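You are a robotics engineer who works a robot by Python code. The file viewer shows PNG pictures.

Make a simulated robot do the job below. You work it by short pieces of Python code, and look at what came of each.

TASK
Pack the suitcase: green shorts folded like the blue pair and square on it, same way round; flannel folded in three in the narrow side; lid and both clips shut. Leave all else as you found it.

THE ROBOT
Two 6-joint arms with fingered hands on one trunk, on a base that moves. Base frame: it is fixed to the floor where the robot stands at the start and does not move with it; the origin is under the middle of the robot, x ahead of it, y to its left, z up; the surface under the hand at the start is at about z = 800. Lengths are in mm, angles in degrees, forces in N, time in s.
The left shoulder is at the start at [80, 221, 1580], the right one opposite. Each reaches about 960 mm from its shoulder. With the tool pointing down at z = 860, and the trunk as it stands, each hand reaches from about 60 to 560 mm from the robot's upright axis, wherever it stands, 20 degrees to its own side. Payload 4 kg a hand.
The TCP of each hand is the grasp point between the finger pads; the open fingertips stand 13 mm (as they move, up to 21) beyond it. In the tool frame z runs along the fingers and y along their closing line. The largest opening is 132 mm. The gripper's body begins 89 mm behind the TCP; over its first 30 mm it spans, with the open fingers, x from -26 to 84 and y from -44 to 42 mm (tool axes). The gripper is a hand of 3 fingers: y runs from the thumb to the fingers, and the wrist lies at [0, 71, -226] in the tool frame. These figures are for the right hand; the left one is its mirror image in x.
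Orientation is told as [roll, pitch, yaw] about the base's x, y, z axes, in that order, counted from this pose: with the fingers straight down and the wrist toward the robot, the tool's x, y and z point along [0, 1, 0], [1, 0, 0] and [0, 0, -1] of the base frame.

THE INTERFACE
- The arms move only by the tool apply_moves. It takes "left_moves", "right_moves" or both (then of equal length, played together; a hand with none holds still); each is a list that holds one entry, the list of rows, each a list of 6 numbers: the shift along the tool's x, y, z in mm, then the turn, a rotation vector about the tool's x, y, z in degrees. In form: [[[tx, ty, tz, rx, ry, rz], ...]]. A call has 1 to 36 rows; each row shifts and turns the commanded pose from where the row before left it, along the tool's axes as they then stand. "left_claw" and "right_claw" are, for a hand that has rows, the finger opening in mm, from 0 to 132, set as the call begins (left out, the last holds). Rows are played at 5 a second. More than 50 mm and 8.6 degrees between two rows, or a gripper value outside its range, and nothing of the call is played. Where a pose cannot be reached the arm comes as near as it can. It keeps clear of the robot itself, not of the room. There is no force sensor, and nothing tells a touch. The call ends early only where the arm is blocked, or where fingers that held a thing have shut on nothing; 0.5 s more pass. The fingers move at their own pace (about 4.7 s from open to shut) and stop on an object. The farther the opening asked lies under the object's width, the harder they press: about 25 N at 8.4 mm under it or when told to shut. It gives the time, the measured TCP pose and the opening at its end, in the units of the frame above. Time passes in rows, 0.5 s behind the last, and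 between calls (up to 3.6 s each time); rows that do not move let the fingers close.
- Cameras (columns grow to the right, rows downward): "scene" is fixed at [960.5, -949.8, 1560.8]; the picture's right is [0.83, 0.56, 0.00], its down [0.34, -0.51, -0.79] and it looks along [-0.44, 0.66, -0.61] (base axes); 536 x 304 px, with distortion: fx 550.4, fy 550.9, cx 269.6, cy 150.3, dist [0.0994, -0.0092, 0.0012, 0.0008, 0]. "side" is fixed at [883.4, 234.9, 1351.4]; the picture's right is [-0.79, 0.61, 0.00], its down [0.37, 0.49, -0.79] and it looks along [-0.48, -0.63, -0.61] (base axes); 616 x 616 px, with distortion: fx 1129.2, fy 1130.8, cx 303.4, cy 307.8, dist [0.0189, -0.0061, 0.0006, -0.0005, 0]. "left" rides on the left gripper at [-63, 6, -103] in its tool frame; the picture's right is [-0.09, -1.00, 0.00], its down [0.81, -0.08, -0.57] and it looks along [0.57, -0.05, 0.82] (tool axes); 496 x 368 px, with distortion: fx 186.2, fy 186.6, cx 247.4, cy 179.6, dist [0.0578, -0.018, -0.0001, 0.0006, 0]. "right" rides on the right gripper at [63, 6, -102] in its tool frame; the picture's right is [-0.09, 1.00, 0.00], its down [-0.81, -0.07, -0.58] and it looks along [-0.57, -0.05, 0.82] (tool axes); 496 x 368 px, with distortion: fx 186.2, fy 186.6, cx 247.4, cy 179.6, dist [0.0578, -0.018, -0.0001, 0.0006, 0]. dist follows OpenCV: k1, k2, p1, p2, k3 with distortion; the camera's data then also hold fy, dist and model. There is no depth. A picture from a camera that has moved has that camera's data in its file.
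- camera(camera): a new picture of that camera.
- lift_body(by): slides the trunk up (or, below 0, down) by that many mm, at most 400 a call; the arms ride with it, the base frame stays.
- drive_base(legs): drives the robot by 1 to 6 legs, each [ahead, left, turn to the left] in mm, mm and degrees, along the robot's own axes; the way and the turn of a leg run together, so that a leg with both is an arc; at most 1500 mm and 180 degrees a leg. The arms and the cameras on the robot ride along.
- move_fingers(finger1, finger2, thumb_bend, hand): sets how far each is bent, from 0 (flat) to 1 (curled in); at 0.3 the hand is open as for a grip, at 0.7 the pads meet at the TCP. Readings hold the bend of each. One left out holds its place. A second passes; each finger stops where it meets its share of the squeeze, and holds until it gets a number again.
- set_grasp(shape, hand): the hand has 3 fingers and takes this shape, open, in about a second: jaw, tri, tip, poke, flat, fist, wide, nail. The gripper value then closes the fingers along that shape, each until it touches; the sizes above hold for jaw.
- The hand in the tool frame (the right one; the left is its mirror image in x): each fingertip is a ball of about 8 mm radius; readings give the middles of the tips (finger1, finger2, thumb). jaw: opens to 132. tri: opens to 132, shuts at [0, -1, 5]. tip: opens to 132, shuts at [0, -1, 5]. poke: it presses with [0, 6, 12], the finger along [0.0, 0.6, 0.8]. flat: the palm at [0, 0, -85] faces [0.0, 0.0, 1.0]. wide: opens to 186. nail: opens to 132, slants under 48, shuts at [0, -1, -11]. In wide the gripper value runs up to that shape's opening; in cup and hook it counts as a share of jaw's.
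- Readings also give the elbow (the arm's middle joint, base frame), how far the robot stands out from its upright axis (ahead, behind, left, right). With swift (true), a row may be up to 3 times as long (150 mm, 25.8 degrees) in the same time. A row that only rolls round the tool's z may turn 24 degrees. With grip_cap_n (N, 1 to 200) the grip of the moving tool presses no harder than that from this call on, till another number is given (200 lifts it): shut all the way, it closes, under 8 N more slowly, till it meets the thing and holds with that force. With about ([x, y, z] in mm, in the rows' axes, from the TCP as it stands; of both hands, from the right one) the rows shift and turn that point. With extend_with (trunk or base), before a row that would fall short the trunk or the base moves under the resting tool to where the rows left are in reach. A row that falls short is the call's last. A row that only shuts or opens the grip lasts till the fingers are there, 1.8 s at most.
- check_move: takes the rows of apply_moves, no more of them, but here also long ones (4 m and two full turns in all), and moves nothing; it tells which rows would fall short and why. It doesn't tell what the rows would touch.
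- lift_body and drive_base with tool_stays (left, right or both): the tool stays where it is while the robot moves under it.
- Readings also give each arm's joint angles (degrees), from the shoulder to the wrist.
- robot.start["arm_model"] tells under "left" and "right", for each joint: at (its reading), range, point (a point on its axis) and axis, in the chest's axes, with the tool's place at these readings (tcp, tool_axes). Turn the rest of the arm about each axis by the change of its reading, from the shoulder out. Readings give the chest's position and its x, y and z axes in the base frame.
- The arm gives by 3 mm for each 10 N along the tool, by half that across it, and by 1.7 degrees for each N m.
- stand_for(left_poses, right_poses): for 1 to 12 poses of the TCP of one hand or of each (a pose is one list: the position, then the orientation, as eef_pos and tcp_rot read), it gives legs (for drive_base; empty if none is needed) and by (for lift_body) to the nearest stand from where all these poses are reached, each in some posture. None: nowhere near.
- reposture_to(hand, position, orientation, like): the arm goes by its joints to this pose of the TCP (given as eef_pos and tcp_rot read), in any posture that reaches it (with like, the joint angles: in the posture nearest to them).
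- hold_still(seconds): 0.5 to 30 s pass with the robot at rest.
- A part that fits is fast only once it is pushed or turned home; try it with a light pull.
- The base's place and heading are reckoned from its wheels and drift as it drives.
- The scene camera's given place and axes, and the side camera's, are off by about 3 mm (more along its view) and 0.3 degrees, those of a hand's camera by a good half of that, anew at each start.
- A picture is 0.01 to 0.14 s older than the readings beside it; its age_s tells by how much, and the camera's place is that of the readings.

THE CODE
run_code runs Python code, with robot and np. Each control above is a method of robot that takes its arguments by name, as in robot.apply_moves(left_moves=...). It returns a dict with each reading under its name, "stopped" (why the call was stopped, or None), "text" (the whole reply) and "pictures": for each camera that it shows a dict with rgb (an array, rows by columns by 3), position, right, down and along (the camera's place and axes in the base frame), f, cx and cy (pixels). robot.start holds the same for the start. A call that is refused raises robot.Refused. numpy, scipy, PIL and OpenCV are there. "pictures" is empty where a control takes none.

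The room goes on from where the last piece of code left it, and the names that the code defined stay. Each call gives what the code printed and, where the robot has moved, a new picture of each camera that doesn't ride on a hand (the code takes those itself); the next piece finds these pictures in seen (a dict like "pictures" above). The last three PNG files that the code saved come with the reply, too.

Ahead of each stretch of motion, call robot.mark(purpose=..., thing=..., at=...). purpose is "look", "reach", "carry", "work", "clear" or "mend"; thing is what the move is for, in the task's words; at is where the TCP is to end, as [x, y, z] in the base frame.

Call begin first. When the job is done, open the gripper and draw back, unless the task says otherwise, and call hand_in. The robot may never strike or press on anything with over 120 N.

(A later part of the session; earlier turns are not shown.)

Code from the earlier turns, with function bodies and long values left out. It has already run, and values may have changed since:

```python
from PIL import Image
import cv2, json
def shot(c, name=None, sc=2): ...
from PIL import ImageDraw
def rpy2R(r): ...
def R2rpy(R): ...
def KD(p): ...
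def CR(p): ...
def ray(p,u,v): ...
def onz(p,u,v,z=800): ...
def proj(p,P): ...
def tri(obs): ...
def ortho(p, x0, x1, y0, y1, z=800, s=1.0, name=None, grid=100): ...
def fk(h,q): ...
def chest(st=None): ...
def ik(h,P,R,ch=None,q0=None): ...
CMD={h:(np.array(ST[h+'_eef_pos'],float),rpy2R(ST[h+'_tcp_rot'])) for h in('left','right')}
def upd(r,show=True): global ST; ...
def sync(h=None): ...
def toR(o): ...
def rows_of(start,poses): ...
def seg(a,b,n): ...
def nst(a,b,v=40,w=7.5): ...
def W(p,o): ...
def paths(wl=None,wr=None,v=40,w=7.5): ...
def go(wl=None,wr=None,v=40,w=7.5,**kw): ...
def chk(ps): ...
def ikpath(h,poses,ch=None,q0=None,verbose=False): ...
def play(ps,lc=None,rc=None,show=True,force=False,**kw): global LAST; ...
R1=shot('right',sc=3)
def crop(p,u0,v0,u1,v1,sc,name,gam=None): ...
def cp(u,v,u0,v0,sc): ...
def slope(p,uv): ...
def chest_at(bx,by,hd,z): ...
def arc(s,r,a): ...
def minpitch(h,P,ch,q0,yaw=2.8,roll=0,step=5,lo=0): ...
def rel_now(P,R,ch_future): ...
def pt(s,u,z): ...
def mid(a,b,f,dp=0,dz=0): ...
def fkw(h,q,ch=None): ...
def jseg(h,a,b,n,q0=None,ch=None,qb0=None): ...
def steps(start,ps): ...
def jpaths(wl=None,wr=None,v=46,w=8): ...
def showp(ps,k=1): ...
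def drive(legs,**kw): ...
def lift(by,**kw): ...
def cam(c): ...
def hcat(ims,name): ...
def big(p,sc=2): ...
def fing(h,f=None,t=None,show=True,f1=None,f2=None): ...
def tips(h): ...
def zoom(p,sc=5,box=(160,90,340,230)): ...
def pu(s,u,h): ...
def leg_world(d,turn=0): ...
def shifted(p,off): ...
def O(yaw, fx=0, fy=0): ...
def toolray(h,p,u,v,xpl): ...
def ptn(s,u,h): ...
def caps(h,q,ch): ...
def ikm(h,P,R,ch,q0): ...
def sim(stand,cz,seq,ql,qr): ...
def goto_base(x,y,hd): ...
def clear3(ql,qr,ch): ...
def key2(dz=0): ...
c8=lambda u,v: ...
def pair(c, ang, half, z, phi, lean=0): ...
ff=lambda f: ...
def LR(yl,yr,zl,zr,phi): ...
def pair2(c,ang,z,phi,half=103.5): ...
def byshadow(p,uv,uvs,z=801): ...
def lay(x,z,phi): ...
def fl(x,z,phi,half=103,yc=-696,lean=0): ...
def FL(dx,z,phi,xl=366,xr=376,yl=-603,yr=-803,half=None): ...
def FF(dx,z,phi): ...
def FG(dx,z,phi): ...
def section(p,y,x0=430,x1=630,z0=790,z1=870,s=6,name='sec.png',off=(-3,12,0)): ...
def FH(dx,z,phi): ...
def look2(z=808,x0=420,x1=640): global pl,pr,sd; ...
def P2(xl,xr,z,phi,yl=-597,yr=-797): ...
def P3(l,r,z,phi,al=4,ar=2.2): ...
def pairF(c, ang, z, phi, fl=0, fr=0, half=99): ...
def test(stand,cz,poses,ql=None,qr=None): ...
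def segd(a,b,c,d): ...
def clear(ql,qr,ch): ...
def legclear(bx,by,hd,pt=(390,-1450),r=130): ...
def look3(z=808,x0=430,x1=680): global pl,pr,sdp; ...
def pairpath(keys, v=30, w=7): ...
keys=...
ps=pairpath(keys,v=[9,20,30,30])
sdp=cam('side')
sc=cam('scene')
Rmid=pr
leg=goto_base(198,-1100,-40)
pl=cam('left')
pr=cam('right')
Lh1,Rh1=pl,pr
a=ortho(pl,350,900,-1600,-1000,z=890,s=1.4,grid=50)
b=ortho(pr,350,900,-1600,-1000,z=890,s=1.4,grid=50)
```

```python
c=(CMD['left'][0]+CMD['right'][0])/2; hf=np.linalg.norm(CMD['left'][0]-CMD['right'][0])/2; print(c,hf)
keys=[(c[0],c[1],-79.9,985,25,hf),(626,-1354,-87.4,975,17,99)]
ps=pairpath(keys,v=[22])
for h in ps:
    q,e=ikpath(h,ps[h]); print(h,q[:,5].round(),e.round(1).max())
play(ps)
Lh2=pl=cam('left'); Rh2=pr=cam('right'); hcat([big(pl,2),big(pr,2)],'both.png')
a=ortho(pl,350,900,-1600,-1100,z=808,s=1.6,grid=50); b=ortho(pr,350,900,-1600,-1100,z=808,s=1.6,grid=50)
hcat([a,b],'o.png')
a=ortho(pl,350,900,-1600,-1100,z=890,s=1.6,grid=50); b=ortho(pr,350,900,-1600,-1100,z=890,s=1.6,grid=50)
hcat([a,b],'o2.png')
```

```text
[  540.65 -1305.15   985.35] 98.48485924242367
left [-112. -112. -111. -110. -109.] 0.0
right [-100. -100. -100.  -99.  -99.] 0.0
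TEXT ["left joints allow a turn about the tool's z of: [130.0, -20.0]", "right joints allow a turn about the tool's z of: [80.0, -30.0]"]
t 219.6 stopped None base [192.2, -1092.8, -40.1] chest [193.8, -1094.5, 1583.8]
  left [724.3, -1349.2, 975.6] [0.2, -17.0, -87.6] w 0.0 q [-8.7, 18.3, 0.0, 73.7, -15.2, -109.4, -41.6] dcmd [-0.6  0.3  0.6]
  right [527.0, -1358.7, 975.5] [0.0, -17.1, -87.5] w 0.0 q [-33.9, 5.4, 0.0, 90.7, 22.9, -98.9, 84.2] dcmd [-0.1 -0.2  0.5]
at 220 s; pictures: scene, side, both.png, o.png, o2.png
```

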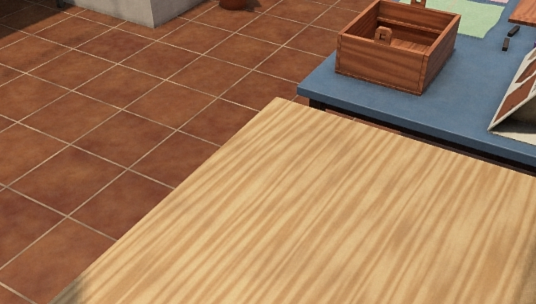

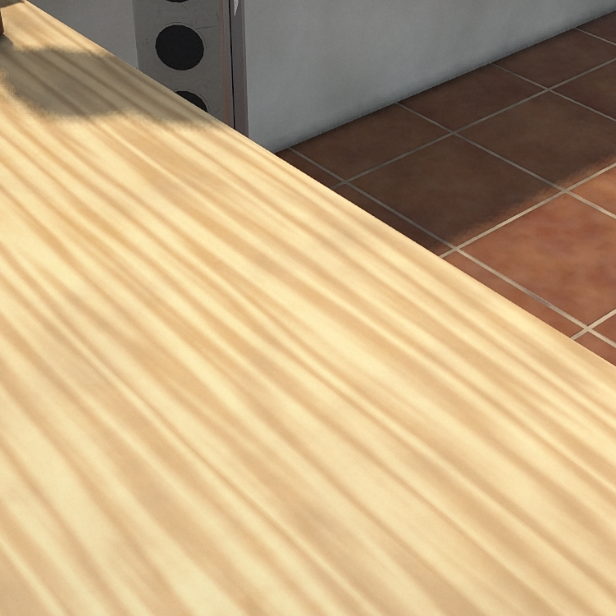

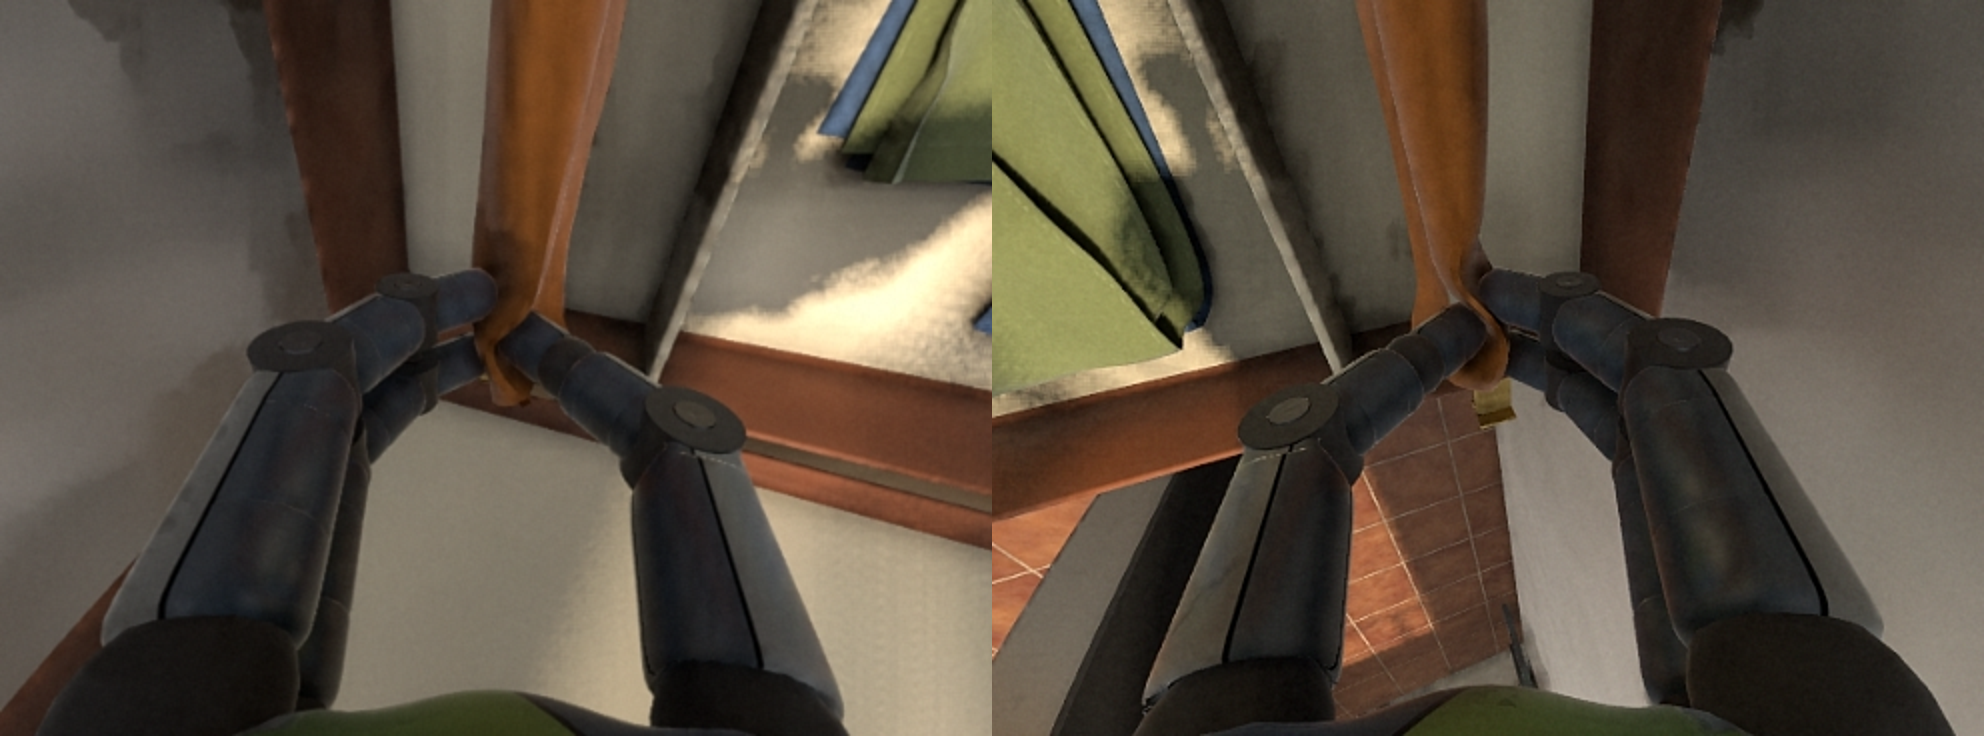

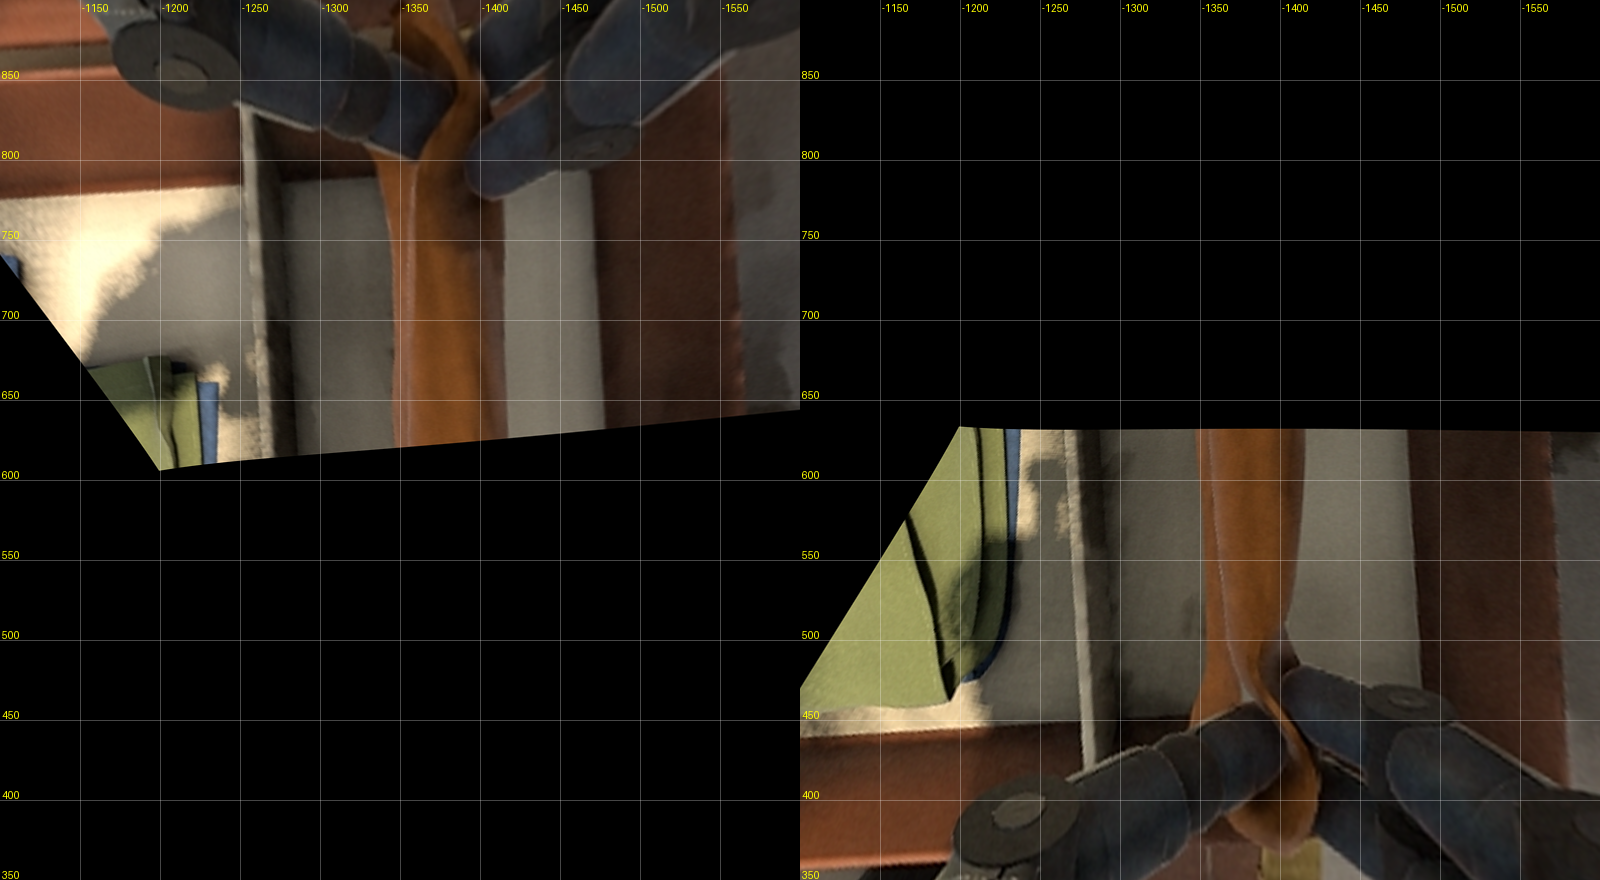

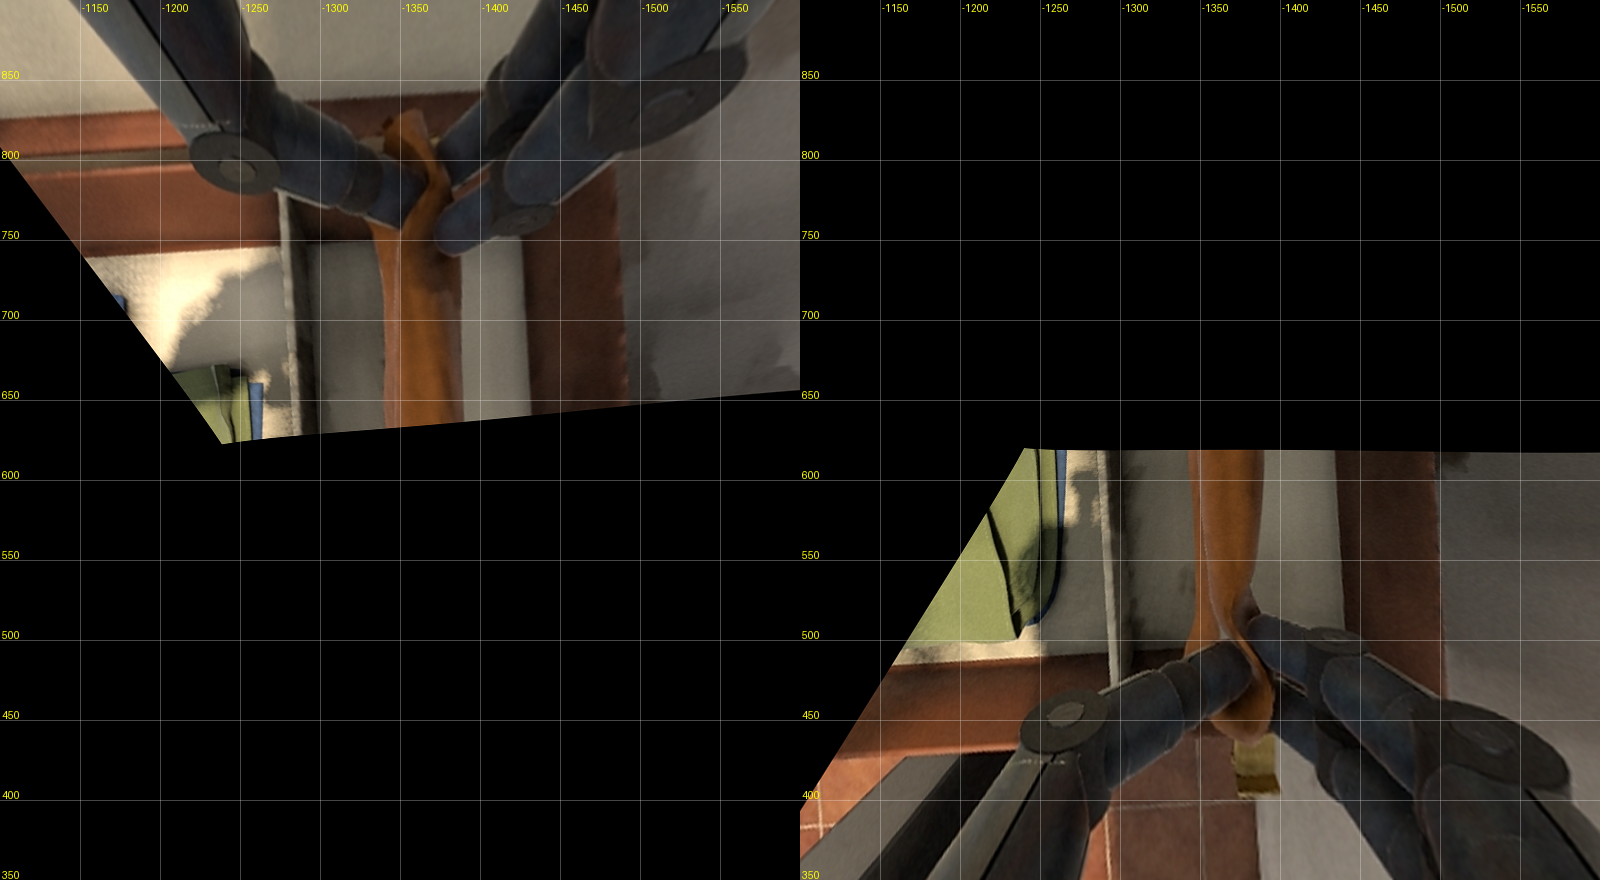

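```python
lift(-82)
keys=[(625.5,-1354,-87.4,893.5,17,99),(625,-1358,-87.4,874,15,99),(624,-1376,-87.4,853,12,99),(623.5,-1398,-87.4,836,10,99)]
ps=pairpath(keys,v=[10,10,9])
for h in ps:
    q,e=ikpath(h,ps[h]); print(h,q[:,5].round(),q[:,3].round(),e.round(1).max())
play(ps)
for h in ('left','right'): tips(h)
def look4(z=815):
    global pl,pr
    pl=cam('left'); pr=cam('right'); hcat([big(pl,2),big(pr,2)],'both.png')
    a=ortho(pl,620,820,-1500,-1260,z=z,s=3,grid=20); b=ortho(pr,430,630,-1500,-1260,z=z,s=3,grid=20)
    o=Image.new('RGB',(a.width,a.height+b.height)); o.paste(a,(0,0)); o.paste(b,(0,a.height)); o.save('o.png')
look4(820)
```

```text
t 221.6 stopped None base [192.2, -1092.8, -40.1] chest [194.2, -1094.9, 1501.9]
  left [724.7, -1349.7, 893.9] [0.1, -17.0, -87.5] w 0.0 q [-8.7, 18.4, 0.0, 73.6, -15.1, -109.5, -41.5] dcmd [0. 0. 0.]
  right [527.4, -1359.1, 893.7] [0.0, -17.1, -87.4] w 0.0 q [-33.9, 5.5, 0.0, 90.7, 22.8, -98.9, 84.2] dcmd [0. 0. 0.]
left [-108. -107. -106. -105. -103. -102. -101.  -99.  -97.] [69. 66. 62. 58. 53. 50. 46. 42. 37.] 0.0
right [-98. -97. -96. -96. -96. -95. -95. -95. -95.] [88. 86. 85. 83. 81. 80. 79. 78. 76.] 0.0
TEXT ["left joints allow a turn about the tool's z of: [130.0, -210.0]", "right joints allow a turn about the tool's z of: [90.0, -50.0]"]
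t 223.9 stopped None base [192.2, -1092.8, -40.1] chest [194.2, -1095.4, 1502.0]
  left [722.2, -1394.0, 835.3] [0.2, -10.1, -87.4] w 0.0 q [-13.7, 33.4, 0.0, 39.3, -16.3, -97.8, -32.0] dcmd [-0.2 -0.5 -0.7]
  right [524.2, -1402.2, 835.4] [0.2, -10.1, -87.4] w 0.0 q [-24.3, 8.2, 0.0, 77.2, 28.3, -94.8, 71.5] dcmd [-0.4  0.3 -0.6]
left t 223.9 bend [0.7, 0.7, 0.72] w 0.0 tool [[-11.5, 7.9, 5.7], [12.2, 8.0, 5.0], [-0.2, -8.6, 3.1]] world [[711.1, -1403.3, 831.0], [734.8, -1402.2, 831.8], [721.7, -1386.1, 830.7]] dcmd [-0.2 -0.5 -0.7]
right t 223.9 bend [0.71, 0.7, 0.7] w 0.0 tool [[11.4, 5.4, 4.8], [-11.6, 7.8, 6.5], [-0.4, -9.4, 4.4]] world [[535.9, -1407.8, 831.7], [513.0, -1411.5, 830.3], [523.4, -1393.7, 829.4]] dcmd [-0.4  0.3 -0.6]
at 224 s; pictures: scene, side, both.png, o.png
```

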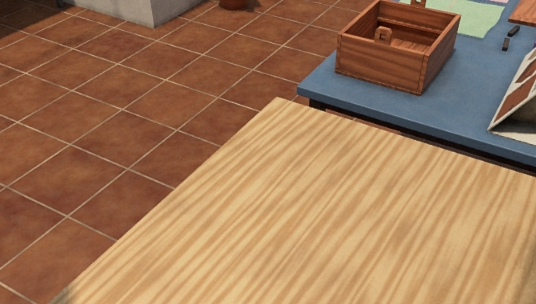

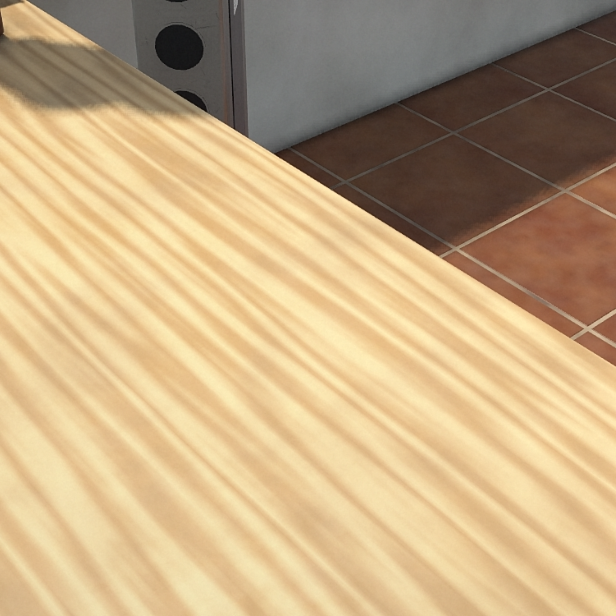

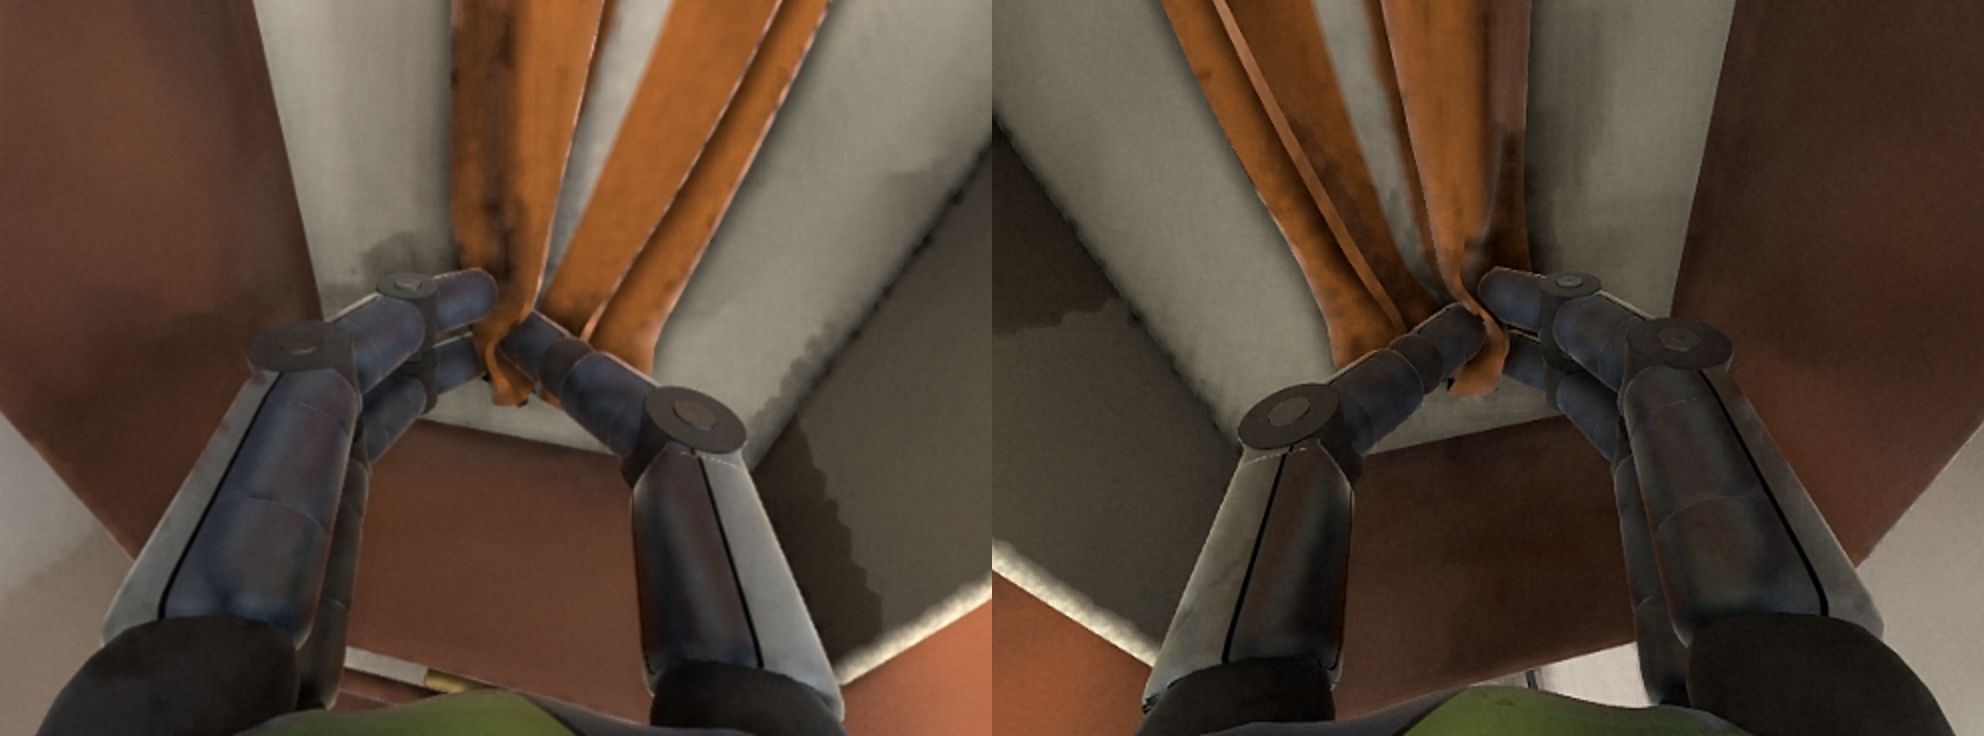

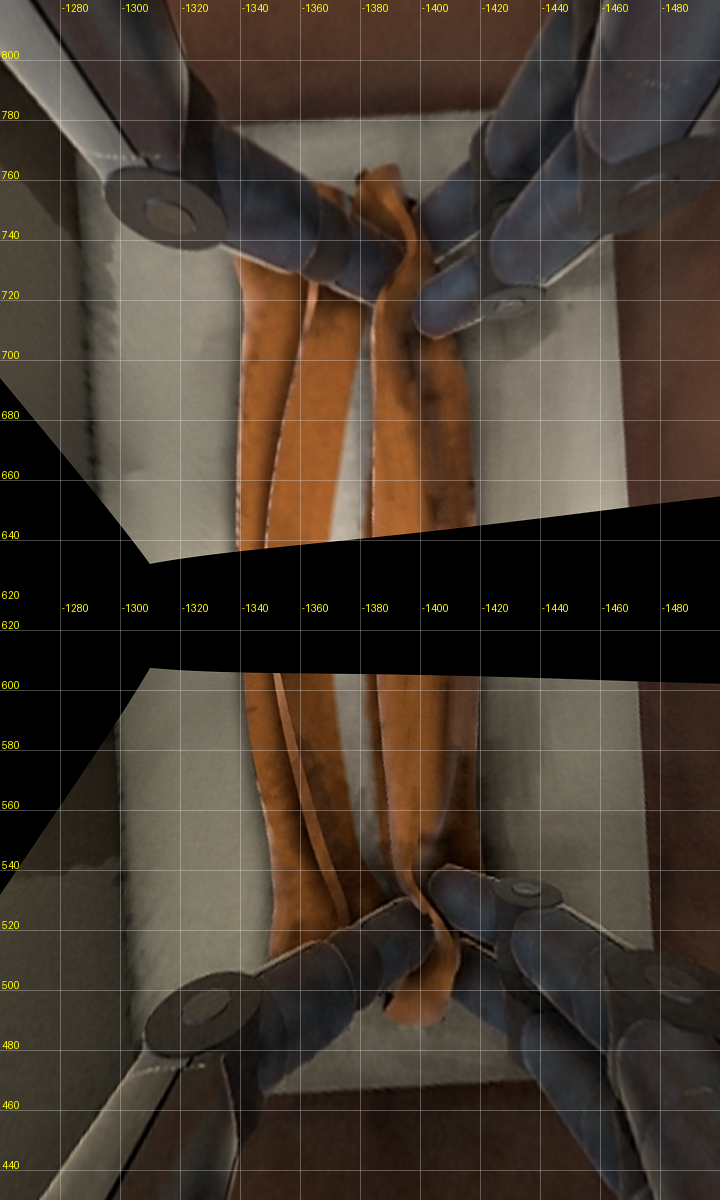

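```python
robot.mark(purpose='clear',thing='flannel',at=[623,-1405,900])
keys=[(623.5,-1398,-87.4,836,10,99),(623,-1408,-87.4,839,14,99),(623,-1412,-87.4,858,16,99),(623,-1405,-87.4,895,18,99)]
ps=pairpath(keys,v=[1.6,7,18])
for h in ps:
    q,e=ikpath(h,ps[h]); print(h,q[:,5].round(),q[:,3].round(),e.round(1).max())
play(ps,lc=32,rc=32)
look4(820)
```

```text
left [ -97.  -97.  -97.  -96.  -96.  -96.  -96.  -97.  -98.  -99. -102. -104.
 -106.] [38. 38. 39. 40. 40. 41. 42. 45. 47. 50. 55. 59. 63.] 0.0
right [ -95.  -95.  -95.  -95.  -94.  -94.  -94.  -95.  -96.  -97.  -98. -100.
 -101.] [76. 77. 77. 77. 77. 78. 78. 79. 81. 82. 85. 87. 89.] 0.0
TEXT ["left joints allow a turn about the tool's z of: [130.0, -210.0]", "right joints allow a turn about the tool's z of: [90.0, -20.0]"]
t 226.9 stopped None base [192.2, -1092.8, -40.1] chest [194.0, -1095.0, 1501.9]
  left [722.0, -1400.2, 894.0] [-0.1, -17.9, -87.3] w 31.9 q [-12.1, 24.6, 0.0, 64.2, -13.0, -106.7, -36.8] dcmd [ 0.1  0.3 -1. ]
  right [523.2, -1409.4, 893.9] [0.2, -17.8, -87.5] w 33.1 q [-27.4, 5.9, 0.0, 90.1, 21.8, -101.1, 77.9] dcmd [-0.9  0.1 -1.1]
at 227 s; pictures: scene, side, both.png, o.png
```

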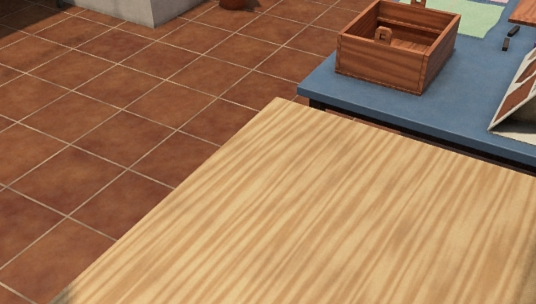

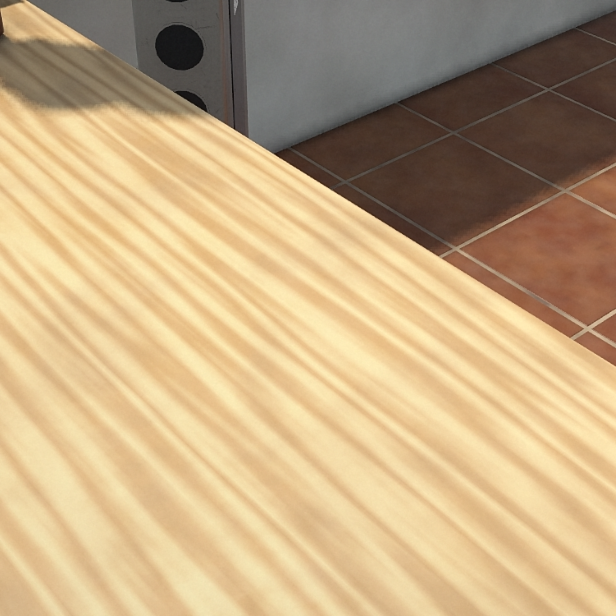

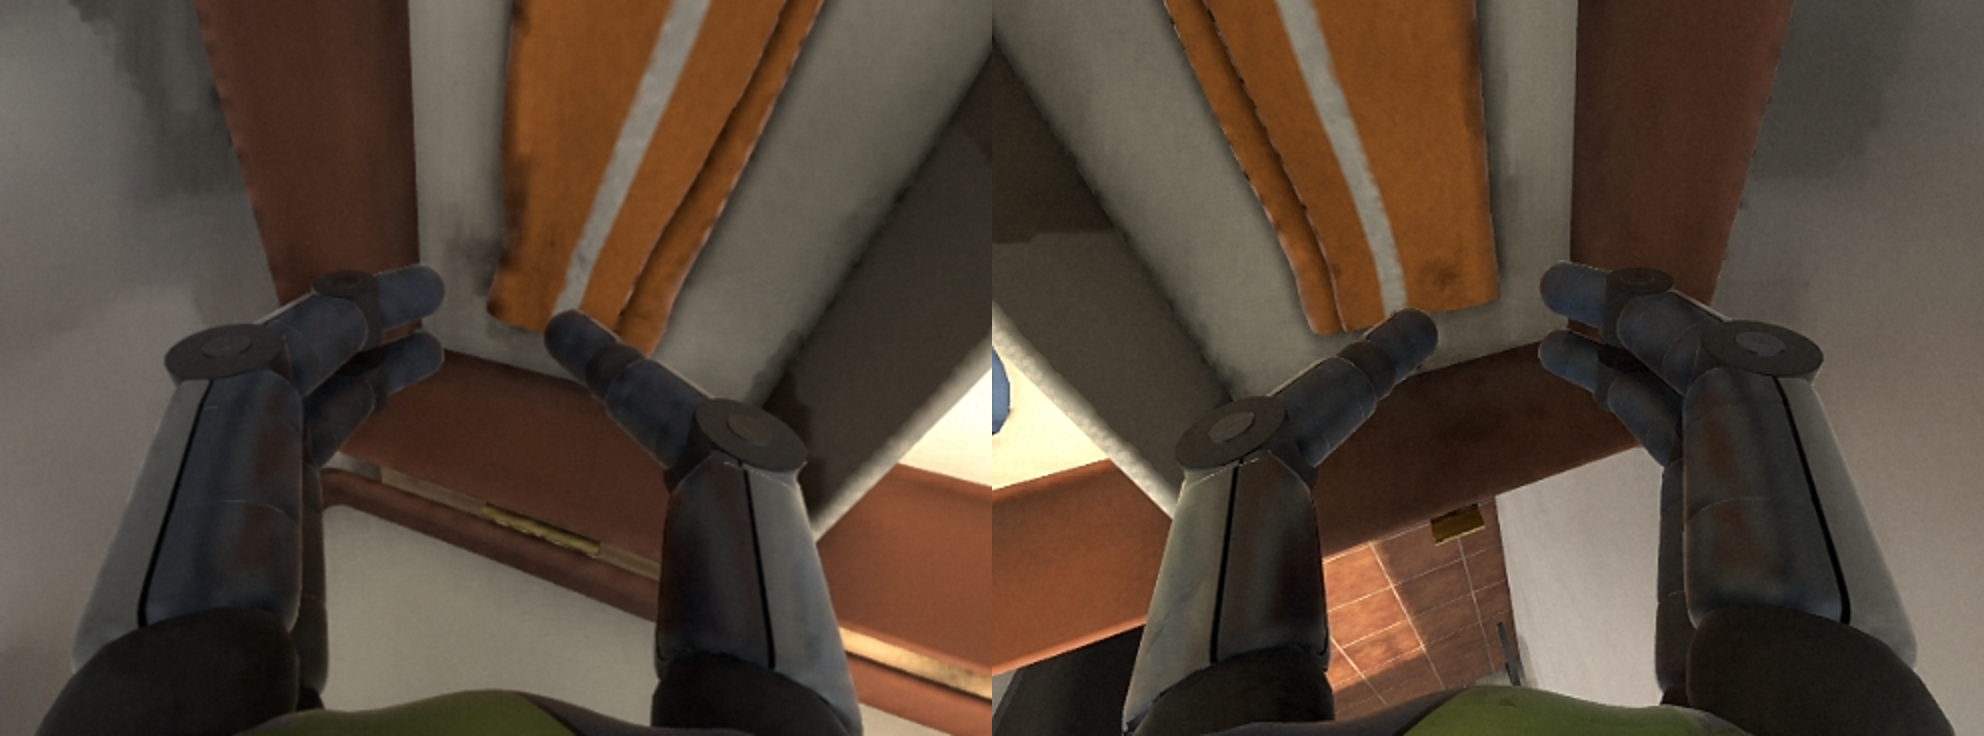

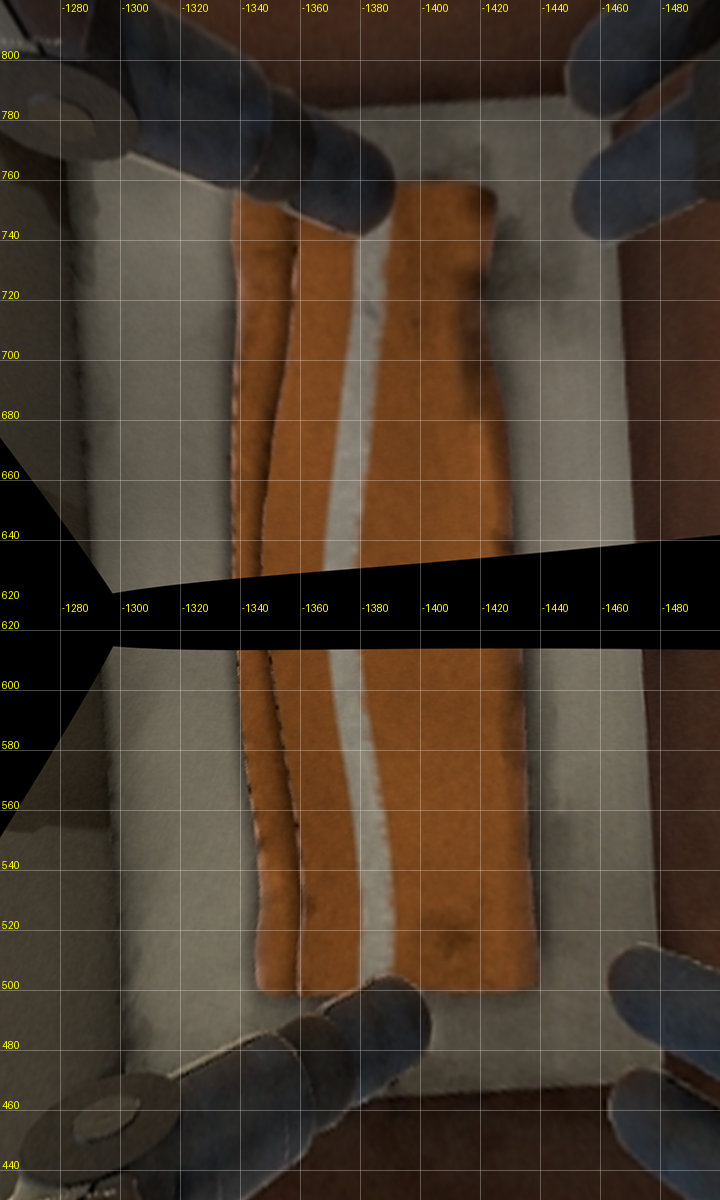

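```python
Lh3,Rh3=pl,pr
def vsec(p,yv,x0,x1,z0,z1,s=2.0,off=(0,0,0),grid=50,xr=600):
    q=shifted(p,np.array(off,float))
    xs=x0+np.arange(int((x1-x0)*s))/s; zs=z1-np.arange(int((z1-z0)*s))/s
    Z,X=np.meshgrid(zs,xs,indexing='ij'); Y=yv+(X-xr)*0.0454
    uv=proj(q,np.stack([X,Y,Z],-1)).astype(np.float32)
    im=Image.fromarray(cv2.remap(p['rgb'],uv[...,0],uv[...,1],cv2.INTER_CUBIC)); d=ImageDraw.Draw(im,'RGBA')
    for x in range(int(np.ceil(x0/grid)*grid),x1,grid):
        d.line([((x-x0)*s,0),((x-x0)*s,im.height)],fill=(255,255,255,60)); d.text(((x-x0)*s+2,2),str(x),fill=(255,255,0,255))
    for z in range(int(np.ceil(z0/grid)*grid),z1,grid):
        d.line([(0,(z1-z)*s),(im.width,(z1-z)*s)],fill=(255,255,255,60)); d.text((2,(z1-z)*s-11),str(z),fill=(255,255,0,255))
    return im
hcat([vsec(R1,-900,330,1000,780,1320,s=1.4,off=(-3,12,0)),vsec(Rmid,-900,330,1000,780,1320,s=1.4)],'v.png')
big(Rmid,3).save('rm.png')
```

```text
at 227 s; pictures: v.png, rm.png
```

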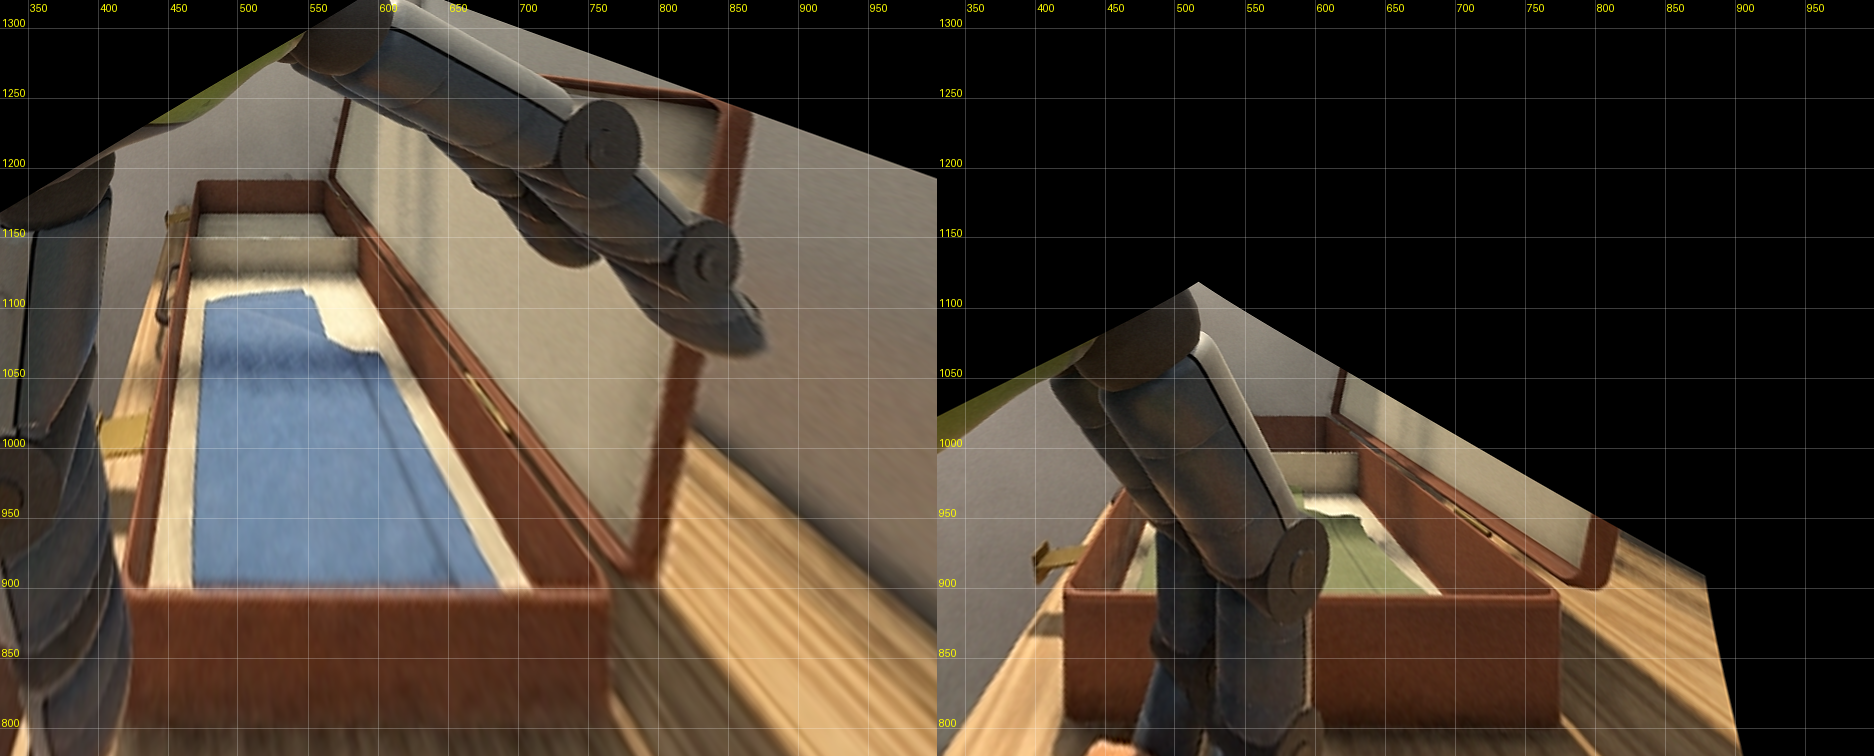

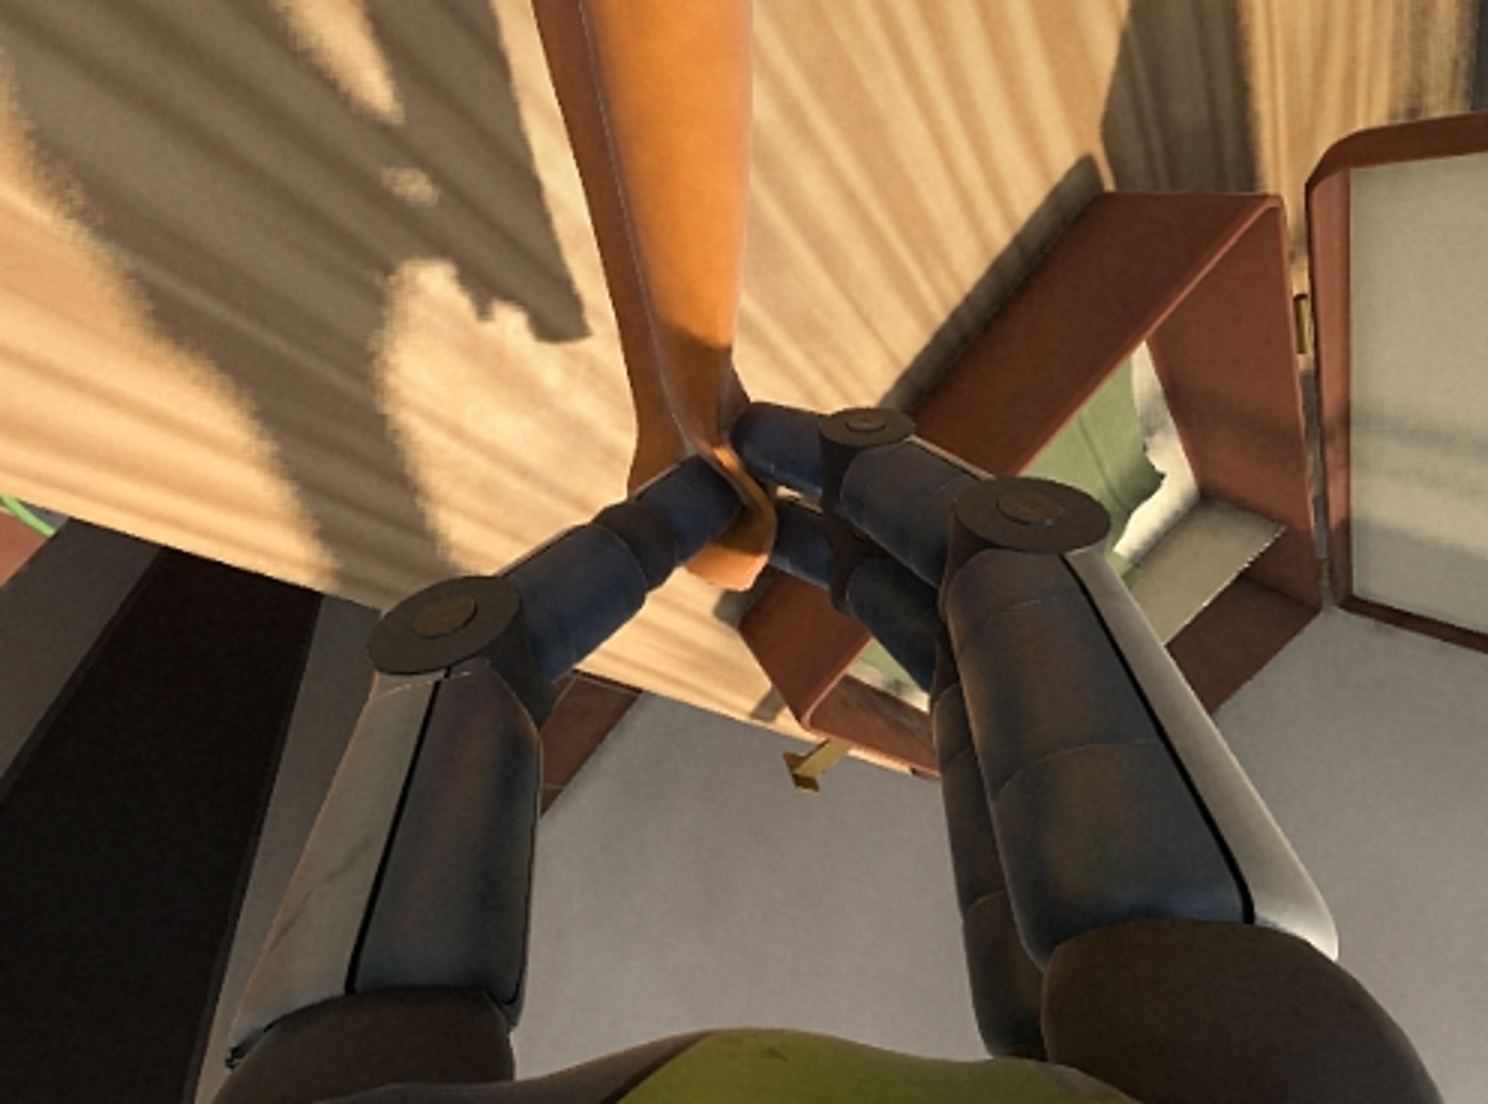

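```python
hcat([ortho(p,-1500,600,-1800,-600,z=0,s=0.45,grid=200) for p in (Rh1,Rh2,Rh3)],'o.png')
```

```text
at 227 s; pictures: o.png
```

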